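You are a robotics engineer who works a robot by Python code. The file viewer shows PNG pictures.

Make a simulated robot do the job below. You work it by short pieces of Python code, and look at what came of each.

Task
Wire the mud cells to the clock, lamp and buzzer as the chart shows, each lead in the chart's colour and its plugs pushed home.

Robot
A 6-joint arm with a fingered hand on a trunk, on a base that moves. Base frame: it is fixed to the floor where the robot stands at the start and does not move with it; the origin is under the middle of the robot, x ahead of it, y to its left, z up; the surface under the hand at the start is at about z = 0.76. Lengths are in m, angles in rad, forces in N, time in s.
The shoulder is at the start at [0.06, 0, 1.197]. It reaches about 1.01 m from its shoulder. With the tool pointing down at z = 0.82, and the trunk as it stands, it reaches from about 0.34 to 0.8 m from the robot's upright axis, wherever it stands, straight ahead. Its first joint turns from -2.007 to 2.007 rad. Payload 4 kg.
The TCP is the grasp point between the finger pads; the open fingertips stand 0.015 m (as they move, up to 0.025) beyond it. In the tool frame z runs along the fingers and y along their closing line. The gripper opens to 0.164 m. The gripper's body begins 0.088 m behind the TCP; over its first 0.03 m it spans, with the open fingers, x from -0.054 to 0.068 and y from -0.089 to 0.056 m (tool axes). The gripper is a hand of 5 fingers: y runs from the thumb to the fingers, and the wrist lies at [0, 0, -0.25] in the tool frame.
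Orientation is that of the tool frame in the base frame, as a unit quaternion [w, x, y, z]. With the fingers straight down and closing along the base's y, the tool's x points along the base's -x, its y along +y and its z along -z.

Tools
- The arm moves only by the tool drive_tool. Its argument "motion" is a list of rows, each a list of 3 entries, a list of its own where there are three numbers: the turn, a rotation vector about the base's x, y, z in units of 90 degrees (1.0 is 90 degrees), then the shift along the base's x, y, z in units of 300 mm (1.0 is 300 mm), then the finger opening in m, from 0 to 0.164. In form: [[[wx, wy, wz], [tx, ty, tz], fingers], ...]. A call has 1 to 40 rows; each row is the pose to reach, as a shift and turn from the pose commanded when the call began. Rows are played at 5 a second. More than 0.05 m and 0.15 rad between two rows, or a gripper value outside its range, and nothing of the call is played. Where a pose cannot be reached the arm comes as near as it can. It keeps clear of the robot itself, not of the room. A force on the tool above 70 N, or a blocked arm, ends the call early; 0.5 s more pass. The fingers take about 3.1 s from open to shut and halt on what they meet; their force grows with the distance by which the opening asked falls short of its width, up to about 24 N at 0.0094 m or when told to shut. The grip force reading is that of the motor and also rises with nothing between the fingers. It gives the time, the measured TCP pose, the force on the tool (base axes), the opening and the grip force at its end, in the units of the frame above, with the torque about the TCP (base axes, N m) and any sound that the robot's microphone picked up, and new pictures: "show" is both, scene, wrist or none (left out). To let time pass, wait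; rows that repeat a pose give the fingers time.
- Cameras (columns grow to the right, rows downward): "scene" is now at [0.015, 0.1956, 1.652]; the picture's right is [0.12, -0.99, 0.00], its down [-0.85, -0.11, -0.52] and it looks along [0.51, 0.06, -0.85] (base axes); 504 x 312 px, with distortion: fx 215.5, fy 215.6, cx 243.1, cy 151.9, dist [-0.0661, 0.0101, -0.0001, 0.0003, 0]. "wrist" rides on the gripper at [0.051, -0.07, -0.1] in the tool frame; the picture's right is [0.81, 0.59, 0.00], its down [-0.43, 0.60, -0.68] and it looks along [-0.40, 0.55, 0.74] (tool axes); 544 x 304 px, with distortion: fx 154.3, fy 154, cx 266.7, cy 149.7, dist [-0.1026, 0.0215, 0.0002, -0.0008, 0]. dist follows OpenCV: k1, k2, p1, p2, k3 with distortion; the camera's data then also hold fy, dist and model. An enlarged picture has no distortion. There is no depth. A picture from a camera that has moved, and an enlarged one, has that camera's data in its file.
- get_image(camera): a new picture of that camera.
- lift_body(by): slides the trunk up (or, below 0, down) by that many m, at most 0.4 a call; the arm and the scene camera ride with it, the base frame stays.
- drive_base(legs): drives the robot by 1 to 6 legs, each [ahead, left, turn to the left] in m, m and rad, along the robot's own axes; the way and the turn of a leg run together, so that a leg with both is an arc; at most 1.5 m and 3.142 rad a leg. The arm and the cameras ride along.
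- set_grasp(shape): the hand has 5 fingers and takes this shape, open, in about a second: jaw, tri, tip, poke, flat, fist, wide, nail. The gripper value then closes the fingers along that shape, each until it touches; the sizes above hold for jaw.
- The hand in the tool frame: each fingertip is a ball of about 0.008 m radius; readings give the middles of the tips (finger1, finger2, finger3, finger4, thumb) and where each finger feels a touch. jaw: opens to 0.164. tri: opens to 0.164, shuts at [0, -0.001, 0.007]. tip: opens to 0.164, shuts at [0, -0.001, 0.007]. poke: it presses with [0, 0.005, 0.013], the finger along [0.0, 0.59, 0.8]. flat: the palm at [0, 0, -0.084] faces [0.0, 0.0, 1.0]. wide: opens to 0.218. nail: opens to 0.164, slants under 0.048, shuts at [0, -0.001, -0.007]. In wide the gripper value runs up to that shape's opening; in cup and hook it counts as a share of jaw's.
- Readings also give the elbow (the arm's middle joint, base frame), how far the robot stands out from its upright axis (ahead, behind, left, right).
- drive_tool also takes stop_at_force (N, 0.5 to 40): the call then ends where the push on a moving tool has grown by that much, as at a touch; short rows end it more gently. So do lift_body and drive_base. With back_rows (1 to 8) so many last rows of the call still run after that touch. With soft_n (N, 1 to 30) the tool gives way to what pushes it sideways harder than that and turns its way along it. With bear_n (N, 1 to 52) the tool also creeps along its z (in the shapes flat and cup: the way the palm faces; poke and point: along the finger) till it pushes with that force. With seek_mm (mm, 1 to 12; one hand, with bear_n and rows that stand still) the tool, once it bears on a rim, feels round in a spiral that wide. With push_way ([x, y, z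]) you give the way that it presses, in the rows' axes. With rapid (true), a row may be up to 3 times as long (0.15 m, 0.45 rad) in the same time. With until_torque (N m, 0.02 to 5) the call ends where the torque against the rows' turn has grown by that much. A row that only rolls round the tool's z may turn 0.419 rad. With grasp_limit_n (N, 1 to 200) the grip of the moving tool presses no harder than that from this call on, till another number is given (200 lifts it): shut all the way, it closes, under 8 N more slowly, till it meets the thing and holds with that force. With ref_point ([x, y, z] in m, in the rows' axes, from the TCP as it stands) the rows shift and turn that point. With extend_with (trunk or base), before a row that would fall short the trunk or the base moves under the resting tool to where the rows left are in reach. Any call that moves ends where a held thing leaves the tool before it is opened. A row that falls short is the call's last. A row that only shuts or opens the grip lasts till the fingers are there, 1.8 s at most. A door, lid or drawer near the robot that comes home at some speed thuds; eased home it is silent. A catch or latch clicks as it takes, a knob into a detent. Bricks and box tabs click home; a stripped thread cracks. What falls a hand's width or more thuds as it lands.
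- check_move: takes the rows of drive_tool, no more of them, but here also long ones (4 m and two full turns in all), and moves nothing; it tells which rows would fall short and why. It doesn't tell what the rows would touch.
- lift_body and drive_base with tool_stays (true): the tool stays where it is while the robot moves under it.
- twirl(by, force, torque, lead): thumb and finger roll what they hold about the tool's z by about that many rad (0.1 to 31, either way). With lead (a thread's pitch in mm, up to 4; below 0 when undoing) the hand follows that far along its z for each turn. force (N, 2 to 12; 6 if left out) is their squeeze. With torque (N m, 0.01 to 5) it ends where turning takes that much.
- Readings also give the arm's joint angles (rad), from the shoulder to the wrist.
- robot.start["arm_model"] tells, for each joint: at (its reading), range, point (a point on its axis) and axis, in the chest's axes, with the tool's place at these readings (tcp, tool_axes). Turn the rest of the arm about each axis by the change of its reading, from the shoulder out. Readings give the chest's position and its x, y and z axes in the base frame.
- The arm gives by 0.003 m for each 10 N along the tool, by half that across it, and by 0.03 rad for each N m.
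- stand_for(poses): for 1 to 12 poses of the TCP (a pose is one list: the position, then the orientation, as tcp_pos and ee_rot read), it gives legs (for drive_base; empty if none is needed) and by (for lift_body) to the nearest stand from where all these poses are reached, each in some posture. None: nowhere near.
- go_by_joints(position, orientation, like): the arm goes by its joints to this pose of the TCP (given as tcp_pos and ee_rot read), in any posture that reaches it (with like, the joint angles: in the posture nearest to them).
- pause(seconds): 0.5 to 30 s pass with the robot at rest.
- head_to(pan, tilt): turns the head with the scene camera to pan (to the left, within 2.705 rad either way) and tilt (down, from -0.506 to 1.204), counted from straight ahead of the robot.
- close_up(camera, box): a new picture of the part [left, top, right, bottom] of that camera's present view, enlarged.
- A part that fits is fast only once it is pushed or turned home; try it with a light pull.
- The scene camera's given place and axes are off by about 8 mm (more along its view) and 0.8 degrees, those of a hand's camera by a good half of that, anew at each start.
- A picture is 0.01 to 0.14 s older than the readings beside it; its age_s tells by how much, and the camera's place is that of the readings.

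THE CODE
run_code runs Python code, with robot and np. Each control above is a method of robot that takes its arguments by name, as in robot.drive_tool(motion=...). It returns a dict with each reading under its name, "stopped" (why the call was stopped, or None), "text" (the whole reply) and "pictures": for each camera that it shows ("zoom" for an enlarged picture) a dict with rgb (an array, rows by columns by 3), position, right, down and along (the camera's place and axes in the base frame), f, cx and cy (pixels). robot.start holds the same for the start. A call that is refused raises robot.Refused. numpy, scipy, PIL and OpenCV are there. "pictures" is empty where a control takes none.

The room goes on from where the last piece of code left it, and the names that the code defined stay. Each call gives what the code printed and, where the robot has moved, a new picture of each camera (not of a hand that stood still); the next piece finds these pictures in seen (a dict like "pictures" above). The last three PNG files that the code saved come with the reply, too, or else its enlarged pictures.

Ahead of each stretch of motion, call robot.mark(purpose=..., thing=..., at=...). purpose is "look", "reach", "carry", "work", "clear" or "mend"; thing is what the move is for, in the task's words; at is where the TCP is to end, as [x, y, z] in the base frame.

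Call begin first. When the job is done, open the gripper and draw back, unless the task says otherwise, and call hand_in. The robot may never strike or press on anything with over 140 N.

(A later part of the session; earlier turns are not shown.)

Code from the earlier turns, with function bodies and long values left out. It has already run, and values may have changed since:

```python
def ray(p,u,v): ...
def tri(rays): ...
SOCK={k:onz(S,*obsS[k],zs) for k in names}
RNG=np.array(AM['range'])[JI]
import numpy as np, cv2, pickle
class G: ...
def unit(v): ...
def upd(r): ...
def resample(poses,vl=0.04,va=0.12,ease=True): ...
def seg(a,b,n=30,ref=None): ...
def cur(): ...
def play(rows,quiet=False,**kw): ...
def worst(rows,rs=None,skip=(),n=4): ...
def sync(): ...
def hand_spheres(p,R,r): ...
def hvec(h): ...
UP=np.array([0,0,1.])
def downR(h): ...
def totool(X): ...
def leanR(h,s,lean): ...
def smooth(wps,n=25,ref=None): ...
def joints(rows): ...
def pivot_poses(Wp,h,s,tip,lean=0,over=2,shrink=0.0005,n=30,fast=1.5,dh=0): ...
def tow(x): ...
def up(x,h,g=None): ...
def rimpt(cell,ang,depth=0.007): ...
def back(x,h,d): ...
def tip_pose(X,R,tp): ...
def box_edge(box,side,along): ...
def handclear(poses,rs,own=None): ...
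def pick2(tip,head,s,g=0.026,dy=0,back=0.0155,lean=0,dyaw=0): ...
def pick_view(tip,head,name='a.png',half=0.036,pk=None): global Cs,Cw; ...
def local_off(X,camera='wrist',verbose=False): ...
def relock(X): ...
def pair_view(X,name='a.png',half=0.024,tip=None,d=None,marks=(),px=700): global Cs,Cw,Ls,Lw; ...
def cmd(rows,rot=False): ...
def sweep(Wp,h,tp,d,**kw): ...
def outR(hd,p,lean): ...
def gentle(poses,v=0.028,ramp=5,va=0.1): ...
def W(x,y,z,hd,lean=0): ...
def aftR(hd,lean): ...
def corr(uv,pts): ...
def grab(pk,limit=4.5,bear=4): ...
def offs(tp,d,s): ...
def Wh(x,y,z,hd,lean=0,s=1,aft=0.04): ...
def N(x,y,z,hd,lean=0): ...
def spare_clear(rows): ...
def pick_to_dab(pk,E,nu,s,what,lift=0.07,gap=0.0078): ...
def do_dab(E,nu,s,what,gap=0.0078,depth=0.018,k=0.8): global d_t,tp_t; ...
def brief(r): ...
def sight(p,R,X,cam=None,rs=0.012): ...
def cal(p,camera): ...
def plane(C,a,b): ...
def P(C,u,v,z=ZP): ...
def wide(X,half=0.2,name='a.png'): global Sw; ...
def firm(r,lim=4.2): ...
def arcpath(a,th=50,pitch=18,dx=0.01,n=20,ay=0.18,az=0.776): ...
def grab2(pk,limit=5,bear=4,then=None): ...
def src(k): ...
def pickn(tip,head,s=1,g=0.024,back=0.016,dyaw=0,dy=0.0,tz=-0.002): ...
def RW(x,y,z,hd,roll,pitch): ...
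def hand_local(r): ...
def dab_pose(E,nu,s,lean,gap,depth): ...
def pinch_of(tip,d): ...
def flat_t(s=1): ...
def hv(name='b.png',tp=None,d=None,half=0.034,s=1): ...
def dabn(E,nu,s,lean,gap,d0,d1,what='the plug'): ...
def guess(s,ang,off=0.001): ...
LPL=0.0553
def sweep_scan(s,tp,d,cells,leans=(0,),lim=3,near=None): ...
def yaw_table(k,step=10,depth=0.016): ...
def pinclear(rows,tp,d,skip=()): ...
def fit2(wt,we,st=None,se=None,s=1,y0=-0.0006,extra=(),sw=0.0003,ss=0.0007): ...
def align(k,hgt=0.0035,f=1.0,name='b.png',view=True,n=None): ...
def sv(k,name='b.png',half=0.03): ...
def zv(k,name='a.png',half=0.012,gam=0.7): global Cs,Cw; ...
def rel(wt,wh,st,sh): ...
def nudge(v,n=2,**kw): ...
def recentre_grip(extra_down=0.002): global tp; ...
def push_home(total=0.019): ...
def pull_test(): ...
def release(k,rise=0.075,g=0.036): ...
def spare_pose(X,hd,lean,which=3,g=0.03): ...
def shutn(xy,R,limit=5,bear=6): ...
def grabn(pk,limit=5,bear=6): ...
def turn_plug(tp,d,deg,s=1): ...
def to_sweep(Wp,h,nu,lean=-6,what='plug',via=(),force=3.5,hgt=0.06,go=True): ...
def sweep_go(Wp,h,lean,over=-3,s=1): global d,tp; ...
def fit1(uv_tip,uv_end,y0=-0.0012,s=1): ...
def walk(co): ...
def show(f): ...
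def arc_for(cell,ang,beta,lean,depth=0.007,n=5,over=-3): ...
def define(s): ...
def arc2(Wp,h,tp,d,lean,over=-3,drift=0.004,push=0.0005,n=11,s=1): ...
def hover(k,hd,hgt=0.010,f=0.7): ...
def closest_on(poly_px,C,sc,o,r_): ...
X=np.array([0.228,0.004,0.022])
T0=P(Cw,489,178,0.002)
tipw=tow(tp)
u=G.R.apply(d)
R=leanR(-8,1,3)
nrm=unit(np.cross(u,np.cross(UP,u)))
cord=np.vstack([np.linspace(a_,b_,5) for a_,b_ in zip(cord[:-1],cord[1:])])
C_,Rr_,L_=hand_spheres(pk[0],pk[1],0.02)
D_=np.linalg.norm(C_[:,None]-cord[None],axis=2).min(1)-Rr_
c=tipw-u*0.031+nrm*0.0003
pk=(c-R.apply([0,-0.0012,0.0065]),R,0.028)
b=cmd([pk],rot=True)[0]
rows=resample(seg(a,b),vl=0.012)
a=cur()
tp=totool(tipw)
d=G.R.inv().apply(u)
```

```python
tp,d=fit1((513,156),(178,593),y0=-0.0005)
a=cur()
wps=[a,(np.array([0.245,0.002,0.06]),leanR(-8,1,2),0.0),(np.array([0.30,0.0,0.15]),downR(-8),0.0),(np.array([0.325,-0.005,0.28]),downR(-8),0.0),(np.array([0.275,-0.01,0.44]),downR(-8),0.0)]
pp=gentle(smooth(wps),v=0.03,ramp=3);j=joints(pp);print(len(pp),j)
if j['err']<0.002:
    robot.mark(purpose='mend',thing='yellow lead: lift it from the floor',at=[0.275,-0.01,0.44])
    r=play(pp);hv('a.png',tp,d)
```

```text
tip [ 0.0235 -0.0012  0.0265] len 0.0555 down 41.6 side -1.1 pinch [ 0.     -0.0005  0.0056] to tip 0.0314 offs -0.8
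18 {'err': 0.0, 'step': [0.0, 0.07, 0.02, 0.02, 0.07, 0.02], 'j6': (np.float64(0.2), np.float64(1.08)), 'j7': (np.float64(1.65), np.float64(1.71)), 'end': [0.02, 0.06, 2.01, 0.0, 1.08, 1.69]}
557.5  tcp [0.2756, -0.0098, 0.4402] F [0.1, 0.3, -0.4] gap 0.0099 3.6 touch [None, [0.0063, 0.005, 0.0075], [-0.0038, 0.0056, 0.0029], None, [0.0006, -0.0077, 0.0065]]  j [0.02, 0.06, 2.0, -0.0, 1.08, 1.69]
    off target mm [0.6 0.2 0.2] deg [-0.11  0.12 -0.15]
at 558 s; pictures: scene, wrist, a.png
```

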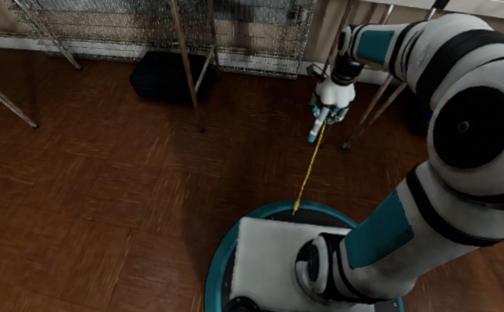

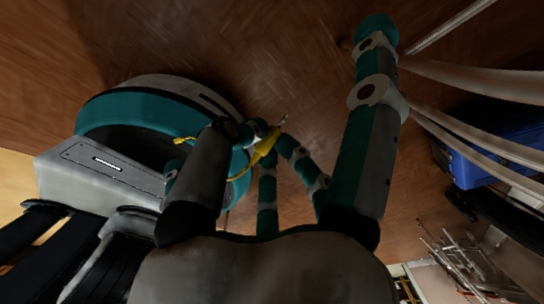

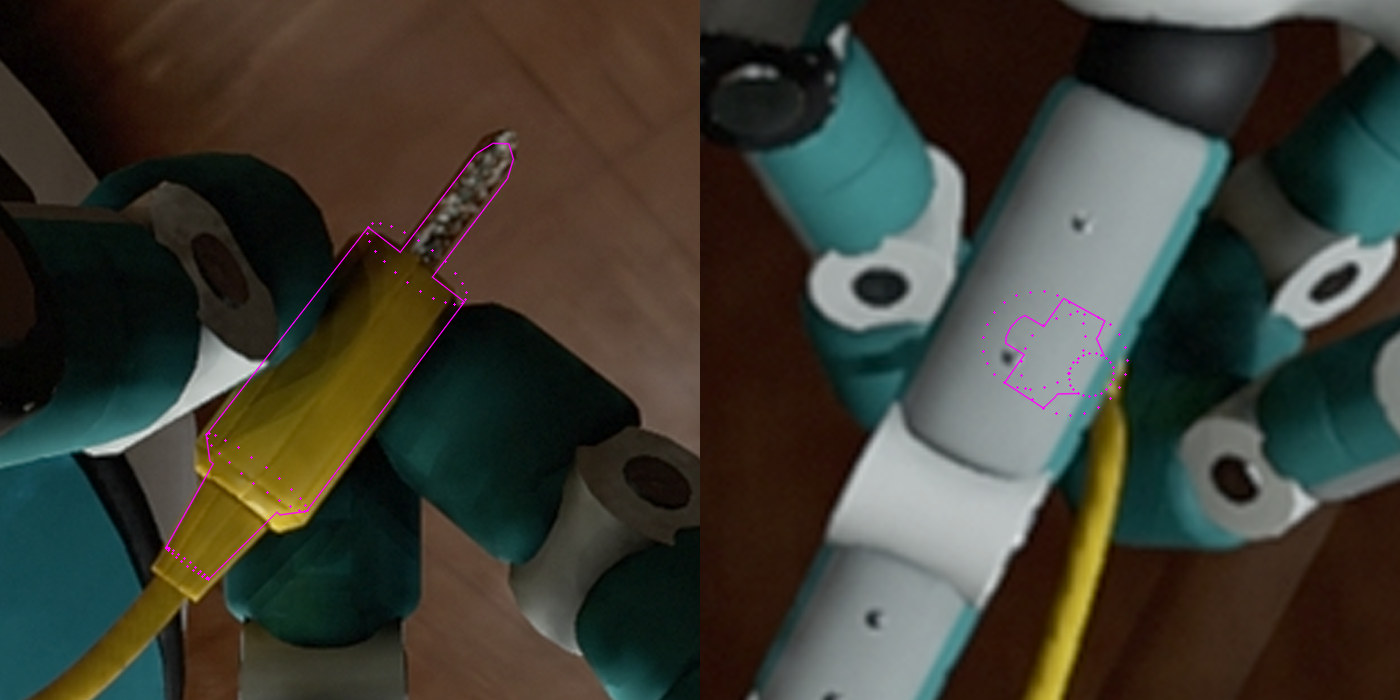

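```python
r=upd(robot.lift_body(by=0.4));brief(r);sync()
if not r['stopped'] and r['finger_gap']>0.008:
    r=upd(robot.lift_body(by=0.3));brief(r);sync();print(G.cp)
hv('a.png',tp,d)
wide(G.p+np.array([-0.05,0,-0.15]),0.3,'b.png')
```

```text
563.5  tcp [0.2747, -0.0097, 0.8392] F [-0.5, -0.2, 0.0] gap 0.0098 4.3 touch [None, [0.0064, 0.0059, 0.0072], [-0.0036, 0.0068, 0.0033], None, [0.0013, -0.0069, 0.0055]]  j [0.02, 0.05, 2.0, -0.0, 1.08, 1.69]
567.9  tcp [0.276, -0.0099, 1.1404] F [1.0, 0.7, 0.6] gap 0.0103 4.0 touch [None, [0.0061, 0.0049, 0.0073], [-0.0037, 0.0069, 0.0028], None, [0.0016, -0.0065, 0.0064]]  j [0.02, 0.05, 2.01, 0.0, 1.08, 1.69]
[-0.2162  0.0017  1.1942]
at 569 s; pictures: scene, wrist, a.png, b.png
```

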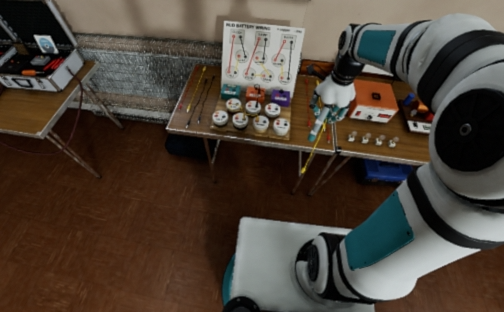

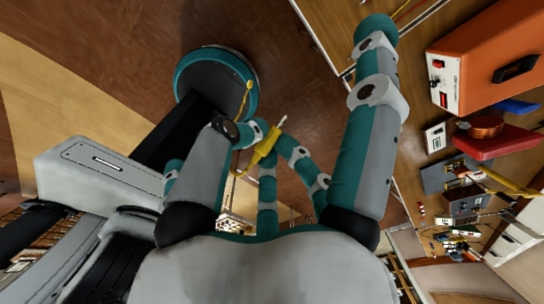

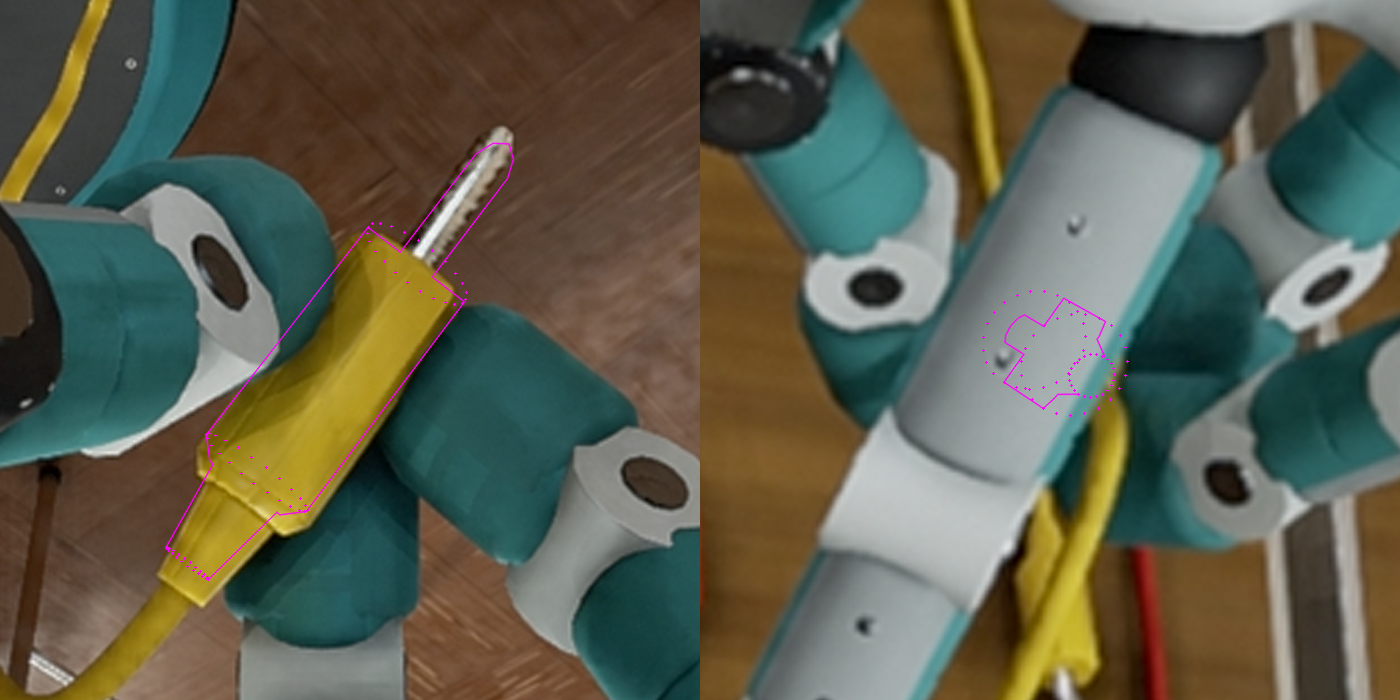

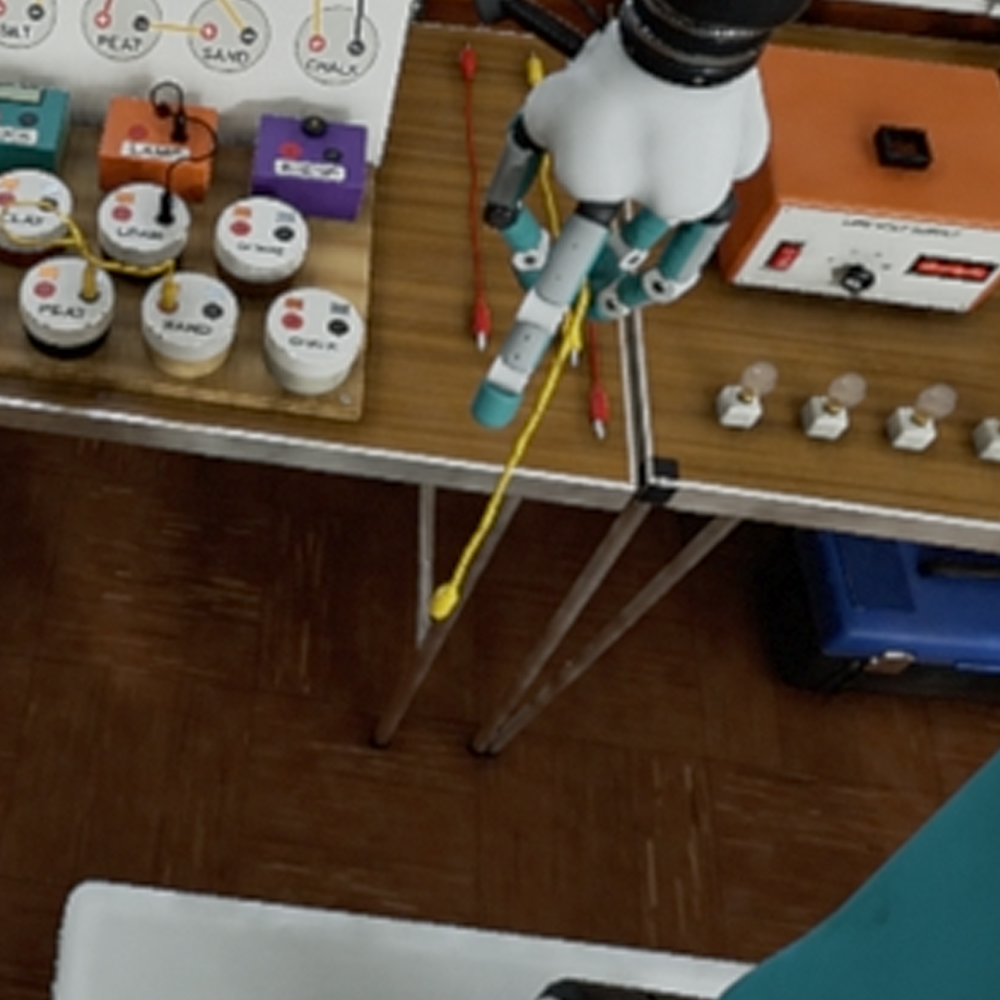

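```python
zw=robot.close_up(camera='wrist',box=[225,65,275,110])['pictures']['zoom'];Z=cal(zw,'wrist')
im=Z['rgb'].astype(int);m=(im[...,0]>120)&(im[...,1]>100)&(im[...,2]<0.45*im[...,1]);ys,xs=np.nonzero(m);top=ys<ys.min()+35
Xh,e=tri([ray(Z,xs[top].mean(),ys[top].mean()),ray(Sw,443,603)]);print(Xh,e,totool(Xh))
robot.mark(purpose='mend',thing='yellow lead: bring it back to the table',at=[0.593,-0.015,1.14])
r=upd(robot.drive_base(legs=[[0.317,-0.005,0]]));brief(r);sync();print(G.cp)
wide((0.6,0.03,0.85),0.3,'b.png')
```

```text
[ 0.2215 -0.0067  0.8618] [np.float64(0.0002662559565635492), np.float64(0.00026625595656359235)] [-0.0556  0.0039  0.2783]
571.4  tcp [0.5932, -0.0127, 1.1403] F [-1.2, 1.0, -0.4] gap 0.0083 3.9 touch [None, [0.0065, 0.0052, 0.0073], [-0.0035, 0.0059, 0.0045], None, [0.0012, -0.0069, 0.0071]]  j [0.02, 0.05, 2.01, 0.0, 1.08, 1.69]
[ 0.1015 -0.005   1.1932]
at 572 s; pictures: scene, wrist, b.png
```

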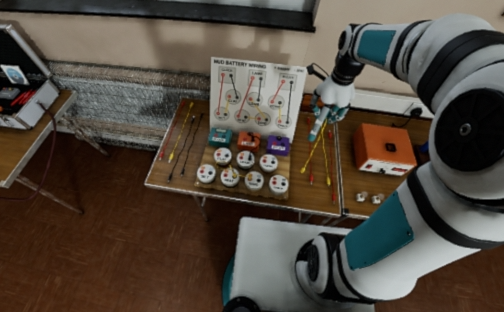

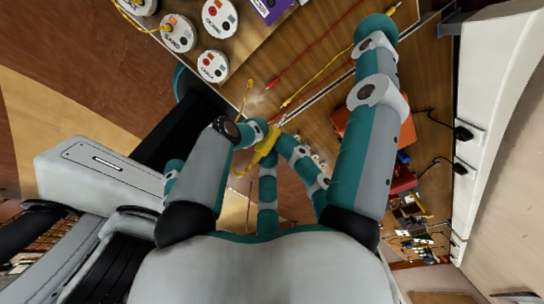

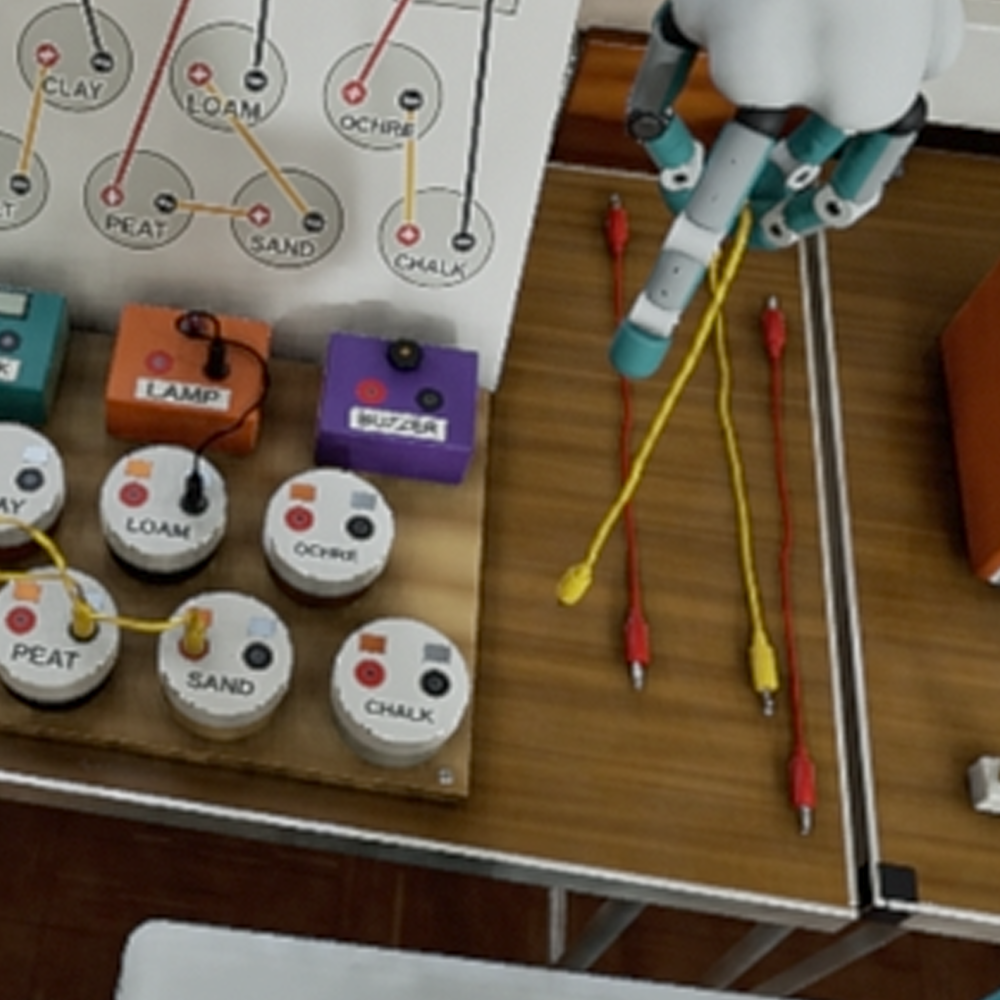

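```python
tp,d=np.array([0.0232,-0.0012,0.0272]),unit(np.array([np.cos(np.radians(43)),-0.02,np.sin(np.radians(43))]))
G.os=local_off(SOCK['CHALK+'],'scene');print(G.os)
Wp,h=rimpt('CHALK',-22,0.008);print(Wp,h)
arc=arc3(Wp,h,tp,d,0,end=86,off=0.0005);pre=back(arc[0],h,0.006)
a=cur()
w1=[a,(np.array([0.65,-0.005,1.135]),downR(60),0.0),(np.array([0.74,-0.015,1.115]),downR(140),0.0),(np.array([0.785,-0.03,1.095]),downR(178),0.0)]
w2=[w1[-1],(np.array([0.76,-0.03,1.05]),downR(178),0.0),(np.array([0.68,-0.022,0.985]),downR(175),0.0),(np.array([0.60,0.008,0.905]),downR(166),0.0),up(pre,0.022),pre]
p1=gentle(smooth(w1),v=0.02,ramp=4,va=0.11);p2=gentle(smooth(w2),v=0.022,ramp=3)
G.spare='in';j=joints(p1+p2);w=worst(p1+p2,rs=0.012);print(len(p1),len(p2),j,w,handclear(arc,0.012,'CHALK'))
if j['err']<0.002 and w[0][0]>2:
    robot.mark(purpose='carry',thing='yellow lead: lay its trailing plug in the lane, the held plug to CHALK\'s rim',at=[float(v) for v in pre[0]])
    r=play(p1)
    wide((0.75,-0.03,0.85),0.25,'b.png');hv('a.png',tp,d)
```

```text
[ 0.0003 -0.      0.    ]
[0.5278 0.0646 0.813 ] 158
34 20 {'err': 0.0, 'step': [0.03, 0.03, 0.08, 0.0, 0.06, 0.11], 'j6': (np.float64(0.32), np.float64(1.19)), 'j7': (np.float64(-1.58), np.float64(1.68)), 'end': [-0.15, 0.61, 2.21, 0.0, 0.32, -1.03]} [(7.3, 'CHALK', 'spare0', 53), (22.7, 'OCHRE', 'tip2', 53), (46.1, 'BUZZER', 'spare3', 53), (49.9, 'board', 'tip1', 53)] (22.4, 'OCHRE', 'tip2')
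579.9  tcp [0.7857, -0.0307, 1.0936] F [0.2, 0.8, 0.0] gap 0.0089 4.2 touch [None, [0.006, 0.0063, 0.0066], [-0.0041, 0.0058, 0.0042], None, [0.0009, -0.0054, 0.0055]]  j [0.04, 0.61, 1.35, -0.0, 1.18, -1.57]
    off target mm [ 0.7 -0.7 -1.4] deg [-0.23  0.   -0.06]
at 581 s; pictures: scene, wrist, b.png, a.png
```

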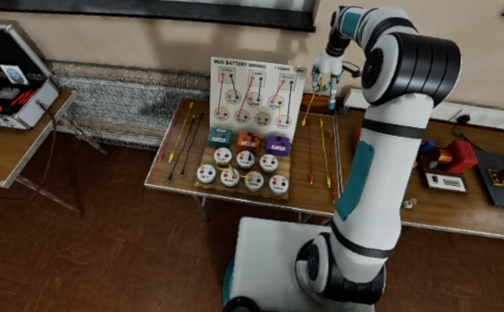

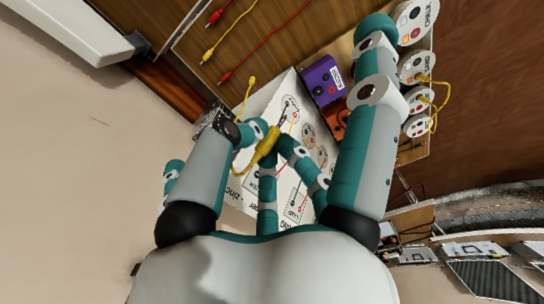

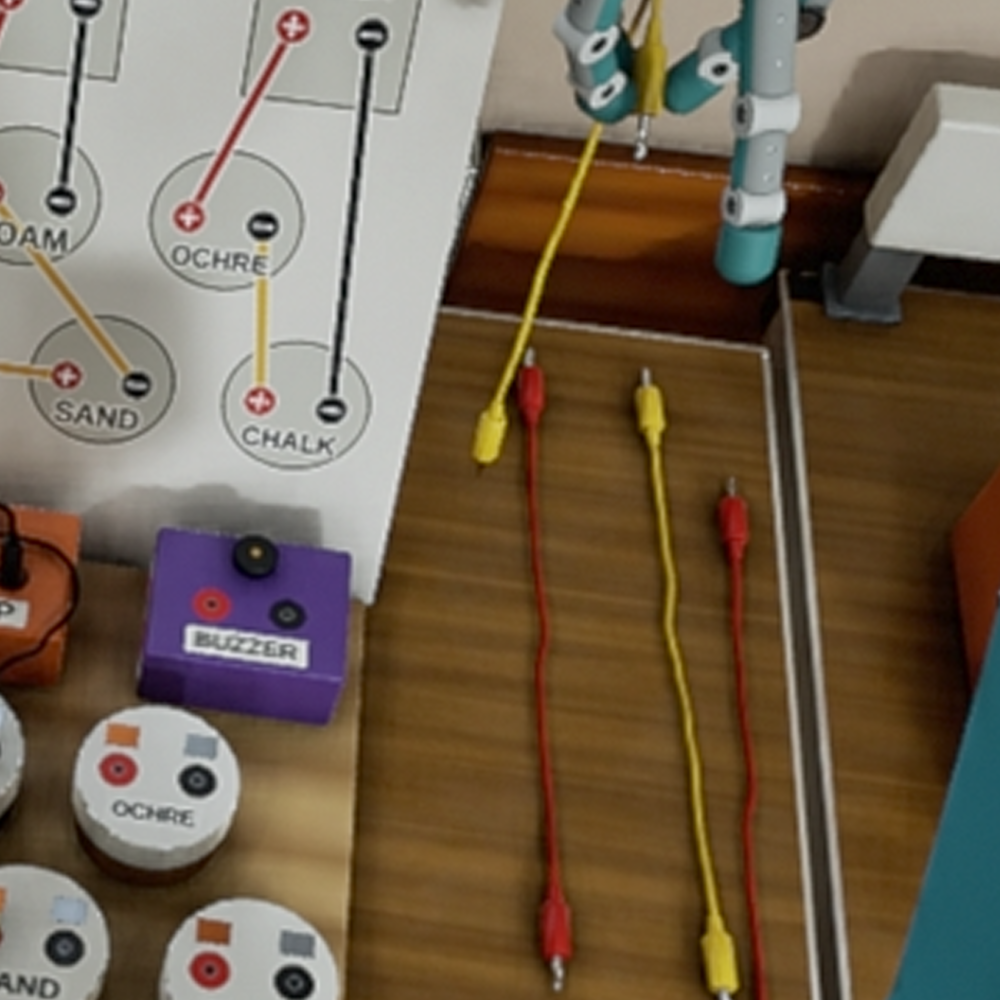

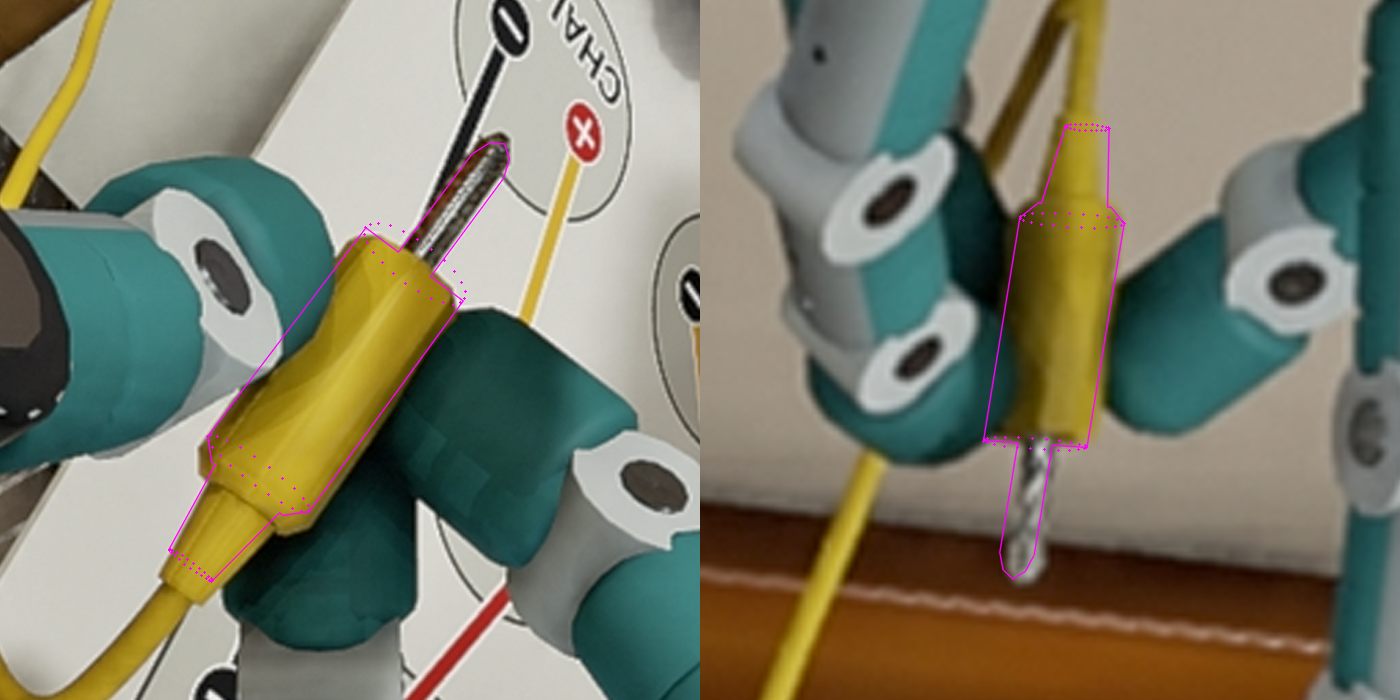

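```python
a=cur()
w2=[a,(np.array([0.76,-0.03,1.05]),downR(178),0.0),(np.array([0.67,-0.02,1.01]),downR(174),0.0),(np.array([0.585,0.015,1.02]),downR(164),0.0)]
p2=gentle(smooth(w2),v=0.022,ramp=3);print(joints(p2))
r=play(p2)
if not r['stopped']:
    r=upd(robot.lift_body(by=-0.15));brief(r);sync();print(G.cp)
    a=cur();pp=resample(smooth([a,up(pre,0.02),pre]),vl=0.018);print(joints(pp),worst(pp,rs=0.012),pinclear(pp,tp,d))
    r=play(pp)
    relock(Wp);pair_view(tow(tp-d*0.02),'a.png',half=0.036,tip=tow(tp),d=G.R.apply(d),marks=[Wp+G.ow,Wp+G.ow+UP*0.007])
    wide((0.68,0.0,0.78),0.25,'b.png')
```

```text
{'err': 0.0, 'step': [0.02, 0.05, 0.09, 0.0, 0.06, 0.06], 'j6': (np.float64(0.78), np.float64(1.18)), 'j7': (np.float64(-1.58), np.float64(-1.24)), 'end': [-0.05, 0.21, 2.15, 0.0, 0.78, -1.24]}
585.6  tcp [0.5845, 0.0143, 1.0195] F [0.7, 0.4, -1.2] gap 0.0089 4.0 touch [None, [0.006, 0.0052, 0.0072], [-0.0043, 0.0056, 0.0043], None, [0.0009, -0.0056, 0.0058]]  j [-0.05, 0.22, 2.15, -0.0, 0.78, -1.24]
    off target mm [-0.5 -0.7 -0.5] deg [-0.31  0.27  0.02]
588.0  tcp [0.5853, 0.0135, 0.8693] F [-0.3, -0.6, 0.1] gap 0.0095 4.2 touch [None, [0.0062, 0.0061, 0.0068], [-0.003, 0.0056, 0.0031], None, [0.0011, -0.0058, 0.0064]]  j [-0.04, 0.21, 2.15, -0.0, 0.78, -1.24]
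[ 0.101  -0.0036  1.044 ]
{'err': 0.0, 'step': [0.03, 0.02, 0.03, 0.0, 0.03, 0.06], 'j6': (np.float64(0.68), np.float64(0.77)), 'j7': (np.float64(-1.22), np.float64(-1.03)), 'end': [-0.15, 0.22, 2.24, 0.0, 0.68, -1.03]} [(7.3, 'CHALK', 'spare0', 5), (22.7, 'OCHRE', 'tip2', 5), (46.1, 'BUZZER', 'spare3', 5), (49.9, 'board', 'tip1', 5)] (5.5, 'CHALK', 4)
589.7  tcp [0.5533, 0.0558, 0.8382] F [-0.7, 0.0, 0.7] gap 0.0098 3.9 touch [None, [0.0057, 0.0059, 0.0075], [-0.0028, 0.007, 0.0038], None, [0.0009, -0.0063, 0.0059]]  j [-0.15, 0.22, 2.25, 0.0, 0.68, -1.03]
    off target mm [-0.6  0.6 -0.7] deg [ 0.13  0.09 -0.06]
ow [ 0.1 -1.7  0. ] os [-0.6 -0.2  0. ]
at 590 s; pictures: scene, wrist, a.png, b.png
```

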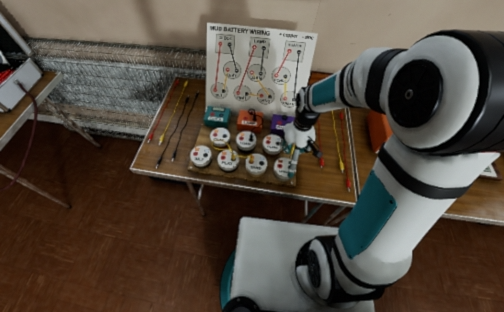

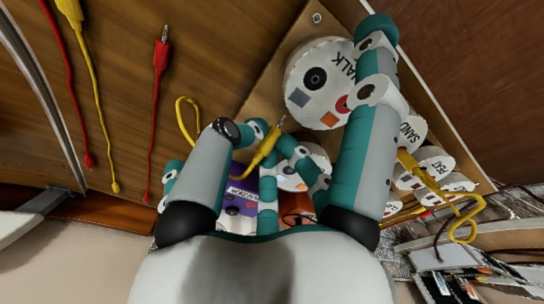

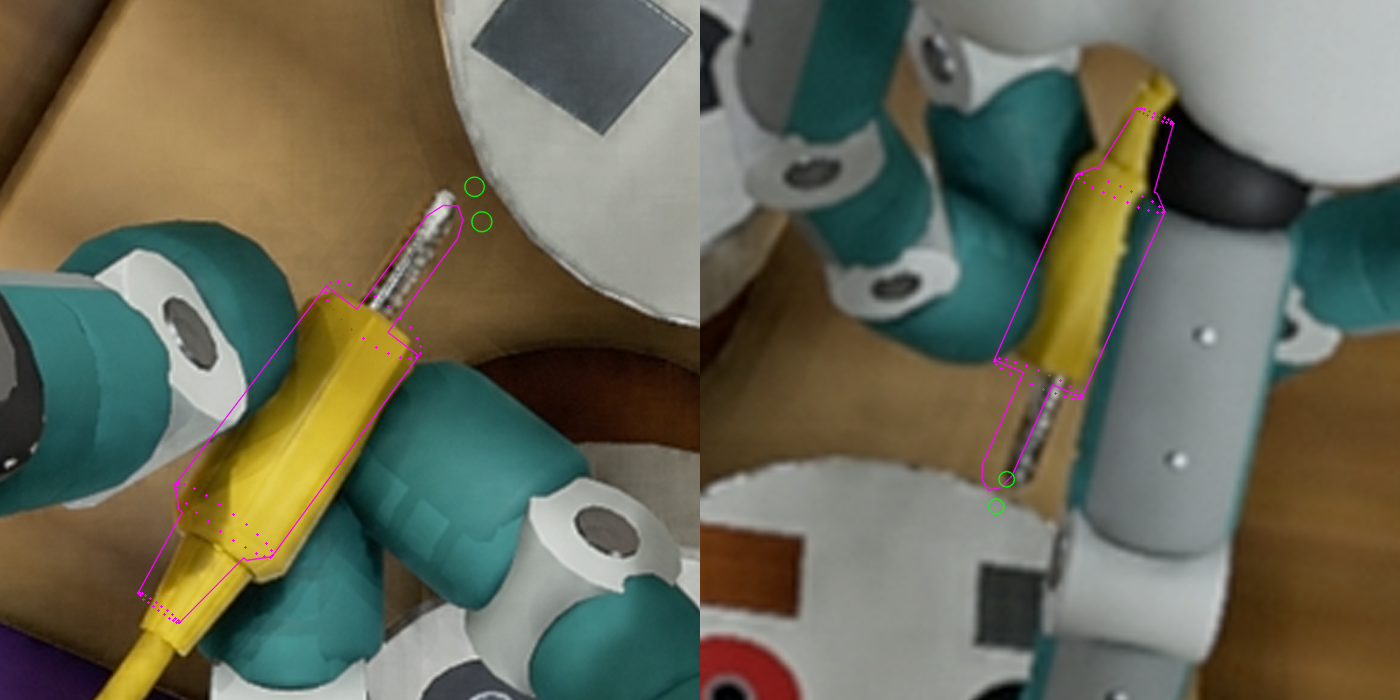

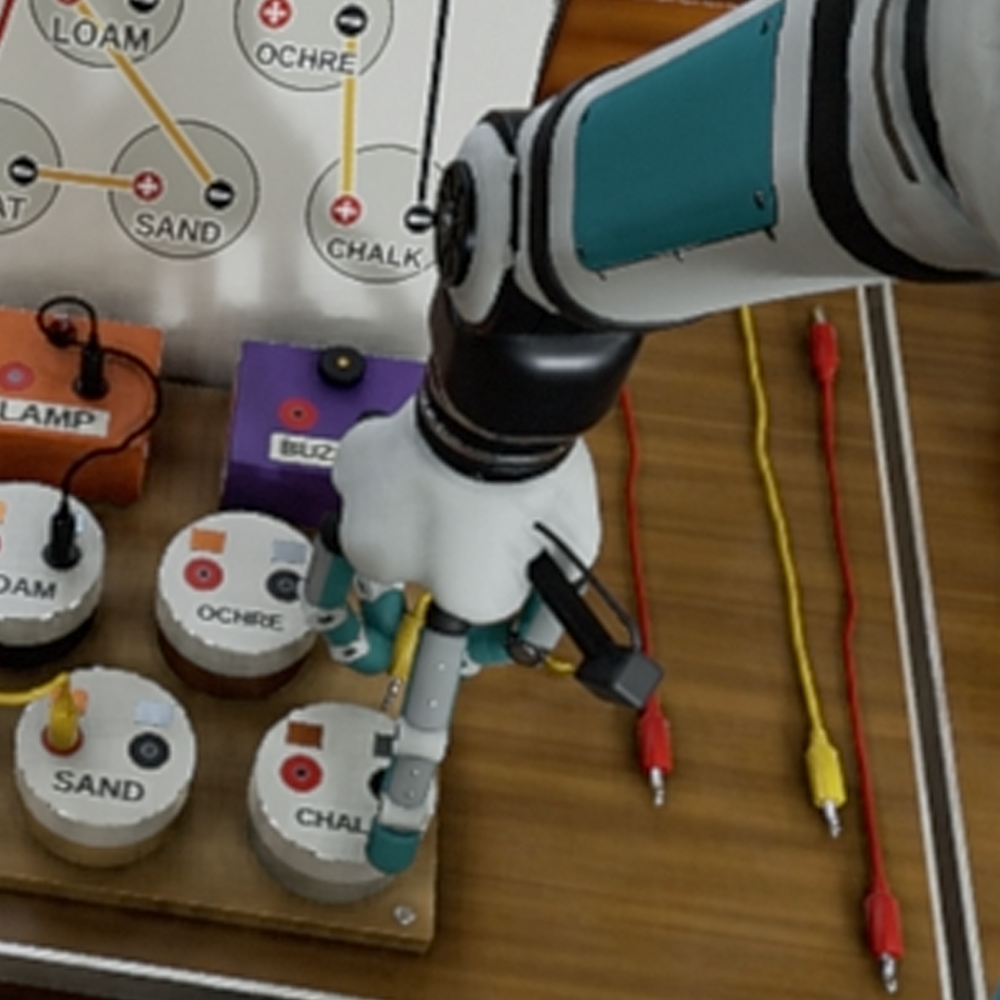

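```python
tp,d=fit3([('w',0,(447,190),0.3),('w',LPL,(165,643),0.4),('s',0,(1016,488),1.0),('s',0.0165,(1058,372),1.0),('s',0.0445,(1128,170),1.5)],through=(0.0008,0.0,0.0055),sth=0.0015)
arc=arc3(Wp+G.ow,h,tp,d,0,end=85,off=0.0,n=9);rows=cmd(arc);print(joints(rows),(rows[0][0]-G.cpos).round(4))
robot.mark(purpose='work',thing='stand the yellow plug upright in the fingers against CHALK\'s rim',at=[float(v) for v in arc[-1][0]])
r=play(rows,stop_at_force=6,grasp_limit_n=3)
print(G.tips[[1,2,4]].tolist());after_arc(1,off=0.0)
hv('b.png',tp,d,half=0.032)
```

```text
tip [ 0.0235 -0.0042  0.0257] down 43.3 side -6.4 pinch [ 0.001  -0.0008  0.0045] to tip 0.0311 offs -2.2 res [0.3 0.8 1.3 1.1 0.7 0.8]
{'err': 0.0, 'step': [0.0, 0.01, 0.01, 0.0, 0.01, 0.13], 'j6': (np.float64(0.67), np.float64(0.69)), 'j7': (np.float64(-0.9), np.float64(-0.87)), 'end': [-0.18, 0.15, 2.31, 0.0, 0.68, -0.87]} [-0.0043 -0.0003 -0.0008]
592.0  tcp [0.5291, 0.0631, 0.8485] F [-0.8, -0.1, -0.2] gap 0.0102 3.2 touch [None, [0.0032, 0.0075, 0.0062], None, None, [0.0007, -0.0068, 0.0049]]  j [-0.18, 0.15, 2.31, 0.0, 0.69, -0.87]
    off target mm [-1.7  0.7 -0.3] deg [-0.19  0.17 -0.  ]
[[0.0062, 0.0096, 0.006], [-0.0071, 0.0078, 0.0063], [-0.0006, -0.0094, 0.005]]
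at 592 s; pictures: scene, wrist, b.png
```

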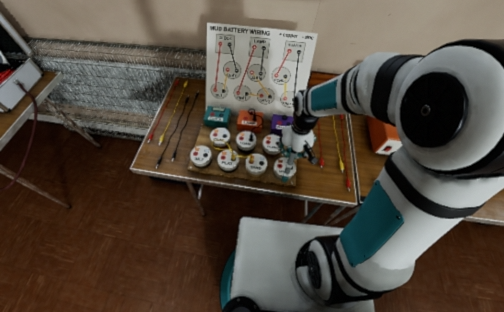

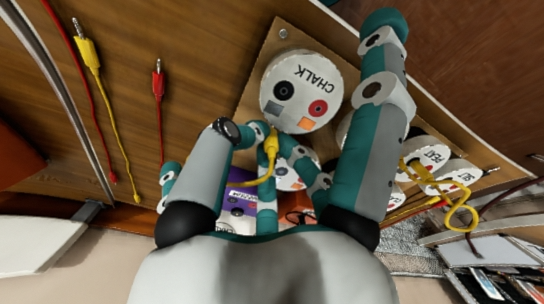

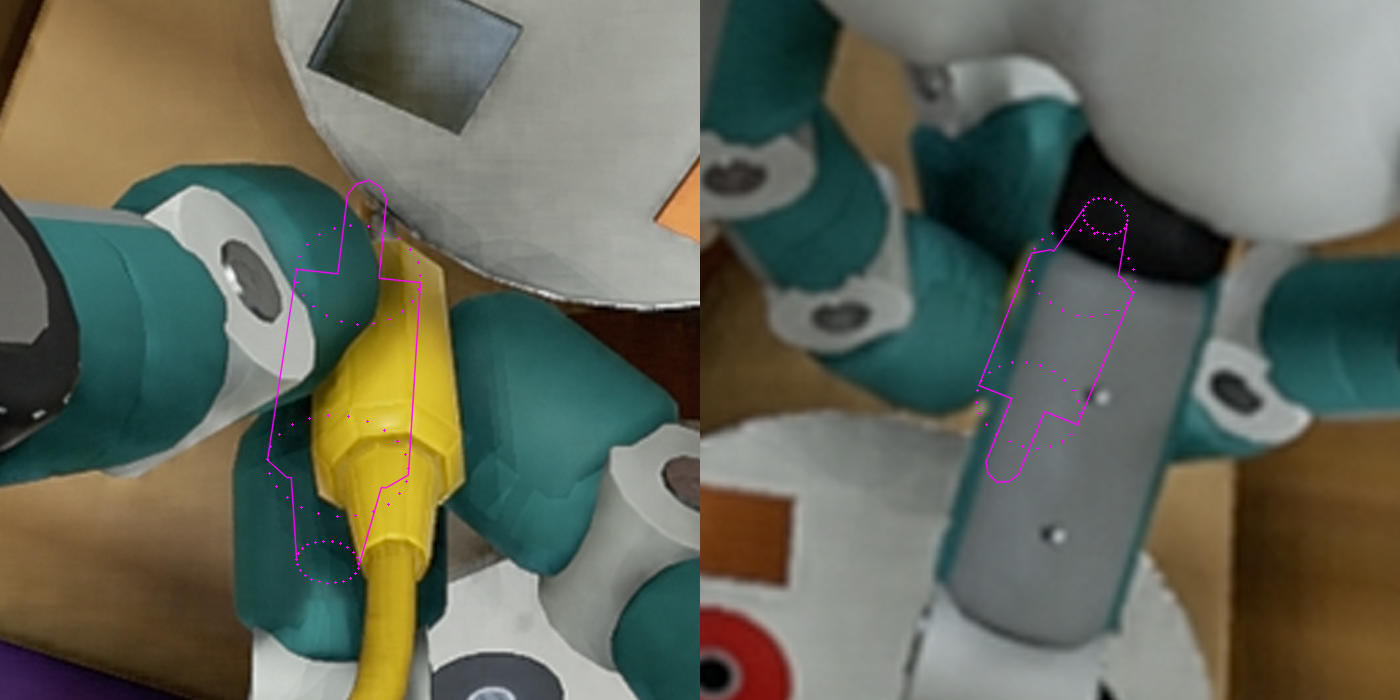

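```python
d=unit(np.array([0.0,0,1.]));tp=np.array([0.002,0,0.037])
tp,d=fit3([('w',LPL,(393,557),0.4),('w',0.0445,(390,470),0.5),('w',0.0165,(384,282),0.8)],through=(0.002,0.0003,0.0055))
a=cur()
wps=[a,(a[0]-hvec(h)*0.005+UP*0.015,a[1],0.0),(np.array([0.52,0.055,0.89]),downR(160),0.0),(np.array([0.44,0.015,0.90]),downR(172),0.0)]
pp=gentle(smooth(wps),v=0.022,ramp=3);j=joints(pp);print(j,pinclear(pp[3:],tp,d))
robot.mark(purpose='carry',thing='yellow plug to SAND−, drawing its lead forward along the lane',at=[float(v) for v in SOCK['SAND-']+UP*0.048])
r=play(pp)
wide((0.65,0.0,0.78),0.25,'b.png');hv('a.png',tp,d,half=0.032)
```

```text
tip [0.0018 0.0015 0.0376] down 91.8 side 1.2 pinch [0.0028 0.0008 0.0058] to tip 0.0319 offs -3.3 res [0.2 0.4 0.6 1.2]
{'err': 0.0, 'step': [0.02, 0.06, 0.05, 0.0, 0.03, 0.09], 'j6': (np.float64(0.69), np.float64(0.82)), 'j7': (np.float64(-1.36), np.float64(-0.88)), 'end': [-0.07, -0.23, 2.55, 0.0, 0.82, -1.36]} (28.4, 'CHALK', 0)
595.2  tcp [0.4389, 0.0162, 0.9001] F [1.1, -0.5, 0.7] gap 0.0088 2.8 touch [None, None, None, None, [0.0012, -0.0074, 0.0046]]  j [-0.07, -0.23, 2.55, 0.0, 0.83, -1.36]
    off target mm [-1.1  1.2  0.1] deg [ 0.14  0.34 -0.15]
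at 595 s; pictures: scene, wrist, b.png, a.png
```

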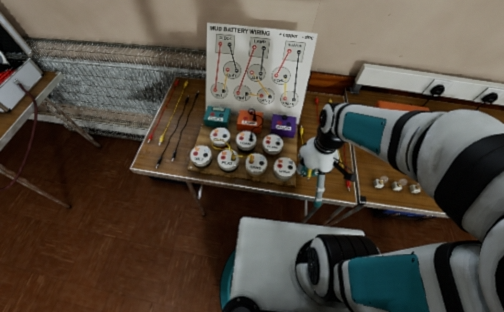

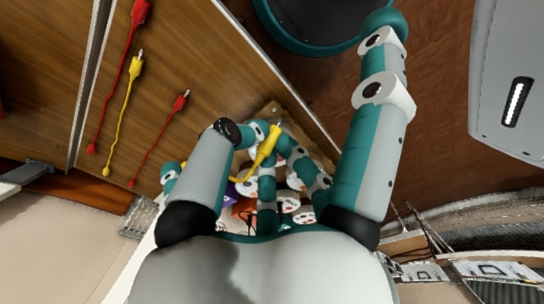

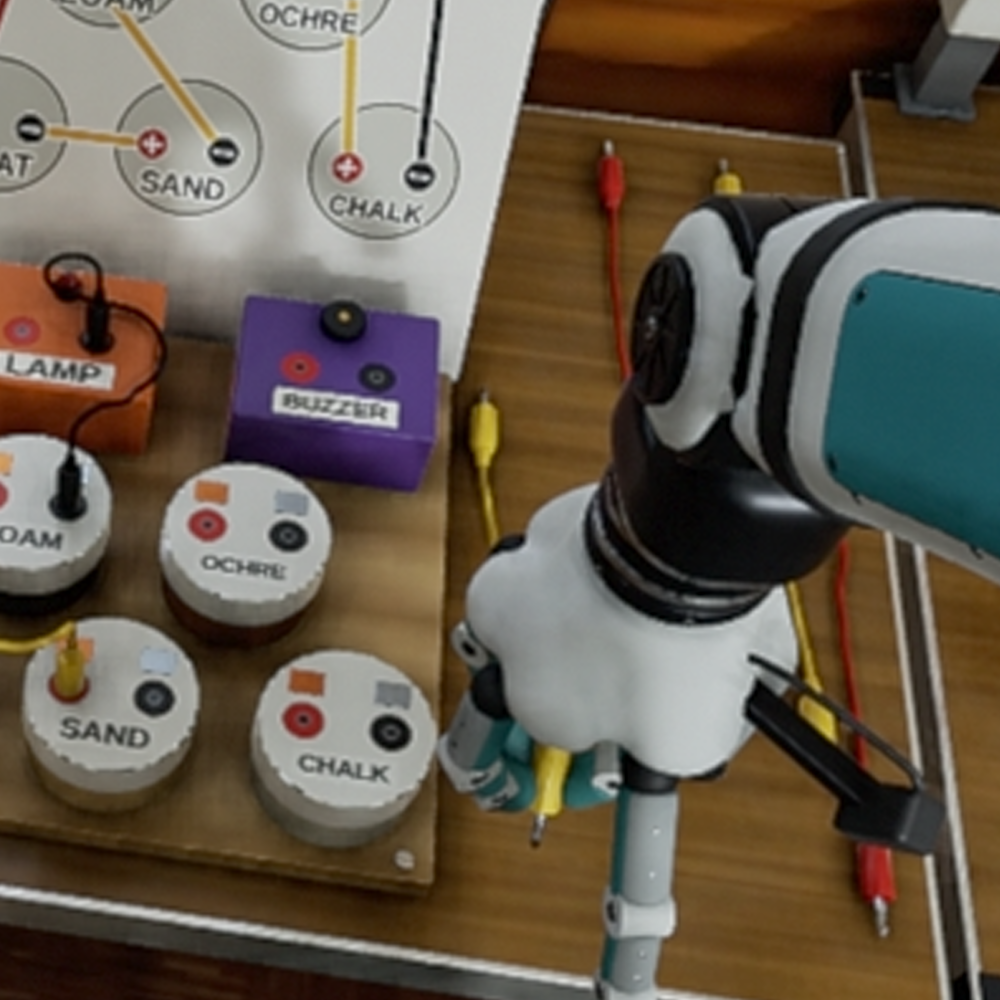

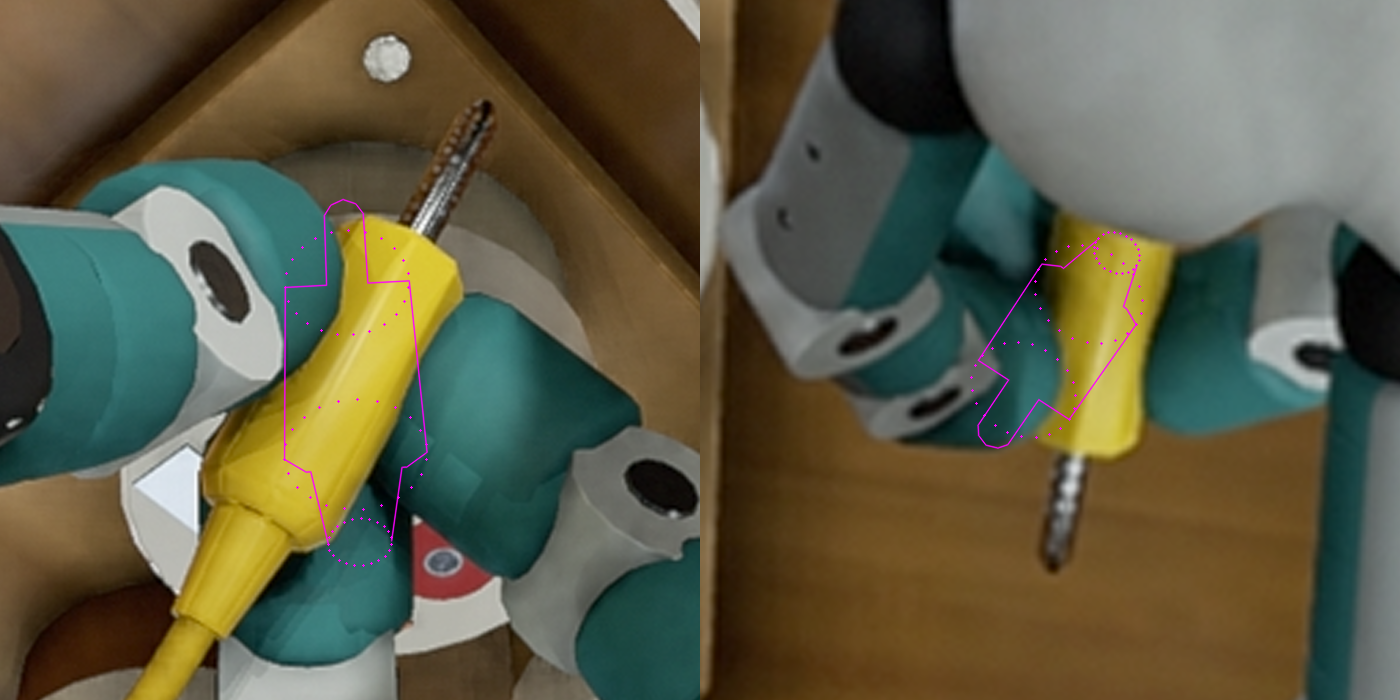

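```python
d=unit(np.array([0.6,0,0.8]));tp=np.array([0.002,0,0.005])+d*0.031
tp,d=fit3([('w',0,(489,101),0.3),('w',LPL,(200,622),0.4),('w',0.0445,(255,522),0.6),('s',0,(1051,571),1.2),('s',0.017,(1088,440),1.2)],through=(0.002,-0.0002,0.0045),sth=0.0015)
print(G.tips.tolist(),G.r.get('touch'))
S=dict(Sw);S['position']=S['position']-G.os
print(P(S,483,391),P(S,484,468),P(S,495,540))
print(RNG)
```

```text
tip [ 0.0227 -0.005   0.0266] down 48.6 side -6.3 pinch [ 0.0023 -0.0016  0.0034] to tip 0.0311 offs -3.8 res [0.3 1.1 1.  0.7 1.7 1.1]
[[0.1009, -0.0329, -0.0016], [0.0062, 0.0096, 0.006], [-0.0071, 0.0078, 0.0063], [-0.1015, -0.0331, -0.0017], [-0.0001, -0.0097, 0.0063]] [None, None, None, None, [0.0012, -0.0074, 0.0046]]
[0.7308 0.004  0.7667] [0.6798 0.0045 0.7667] [ 0.6354 -0.0002  0.7667]
[[-1.9548  1.9548]
 [-0.3142  2.7053]
 [ 0.0349  2.5656]
 [-2.8623  2.8623]
 [-1.4137  1.4137]
 [-3.002   3.002 ]]
at 595 s; pictures: none, as the robot has not moved
```

```python
show(pivot_poses)
a=cur();Rn=downR(178)
b=(tip_pose(np.array([0.468,-0.032,G.zt+0.0025]),Rn,tp)[0],Rn,0.0)
c_=(b[0]+np.array([0.004,0,-0.007]),Rn,0.0)
pp=gentle(smooth([a,(np.array([0.475,-0.02,0.85]),downR(176),0.0),up(b,0.015),b,c_]),v=0.018,ramp=3)
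G.spare='in';j=joints(pp);print(j,worst(pp,rs=0.012))
robot.mark(purpose='mend',thing='yellow plug: lay it down to take it afresh',at=[float(v) for v in c_[0]])
r=play(pp)
a=cur()
r=play([(a[0],a[1],0.03)]+resample(seg((a[0],a[1],0.03),(a[0]+np.array([0.05,0,0.075]),a[1],0.03)),vl=0.025),grasp_limit_n=200)
r=upd(robot.drive_base(legs=[[-0.085,0.0,0]]));brief(r);sync();print(G.cp)
G.os=local_off(SOCK['CHALK+'],'scene')
wide((0.6,0.0,0.77),0.22,'b.png')
```

```text
def pivot_poses (Wp, h, s, tip, lean=0, over=2, shrink=0.0005, n=30, fast=1.5, dh=0) : v=(tip-PC); rho=(np.hypot(v[0],v[2])-0.002); a0=(np.degrees(np.arctan2(v[2],abs(v[0])))+lean); out=[]; L250: for np.linspace(0,1,n); u=it; ph=np.radians((a0+(((90+over)-a0)*u))); hh=(h+(dh*min(1,(2.5*u)))); R=leanR(hh,s,(lean*max(0,(1-(fast*u))))); c=(Wp+((rho-(shrink*min(1,(3*u))))*((-np.cos(ph)*hvec(hh))+(np.sin(ph)*UP)))); out.append(((c-R.apply(PC)),R,G.cg)); >L250; L712: return out

{'err': 0.0, 'step': [0.03, 0.06, 0.02, 0.0, 0.05, 0.05], 'j6': (np.float64(0.46), np.float64(0.81)), 'j7': (np.float64(-1.6), np.float64(-1.37)), 'end': [0.07, 0.25, 2.44, 0.0, 0.46, -1.6]} [(7.1, 'table', 'tip1', 10), (26.1, 'CHALK', 'fin1', 10), (31.7, 'board', 'fin2', 10), (90.5, 'OCHRE', 'fin2', 10)]
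597.9 STOP stopped in row 11: the held thing left the tool; the commanded pose is tcp [0.4941, -0.027, 0.7841] F [-0.1, 0.0, -0.1] gap 0.0002 2.8 touch None  j [0.07, 0.23, 2.45, 0.0, 0.46, -1.61]
    off target mm [-0.8  0.8  1.5] deg [ 0.11 -0.12 -0.06]
600.7  tcp [0.5443, -0.0258, 0.8604] F [0.0, -0.2, -0.3] gap 0.0293 0.0 touch None  j [0.06, 0.14, 2.28, 0.0, 0.72, -1.6]
    off target mm [0.2 1.2 1.3] deg [0.   0.11 0.  ]
603.6  tcp [0.4599, -0.0263, 0.861] F [0.5, -0.4, 0.9] gap 0.0293 0.0 touch None  j [0.06, 0.14, 2.28, 0.0, 0.72, -1.6]
[ 0.0168 -0.004   1.0444]
at 604 s; pictures: scene, wrist, b.png
```

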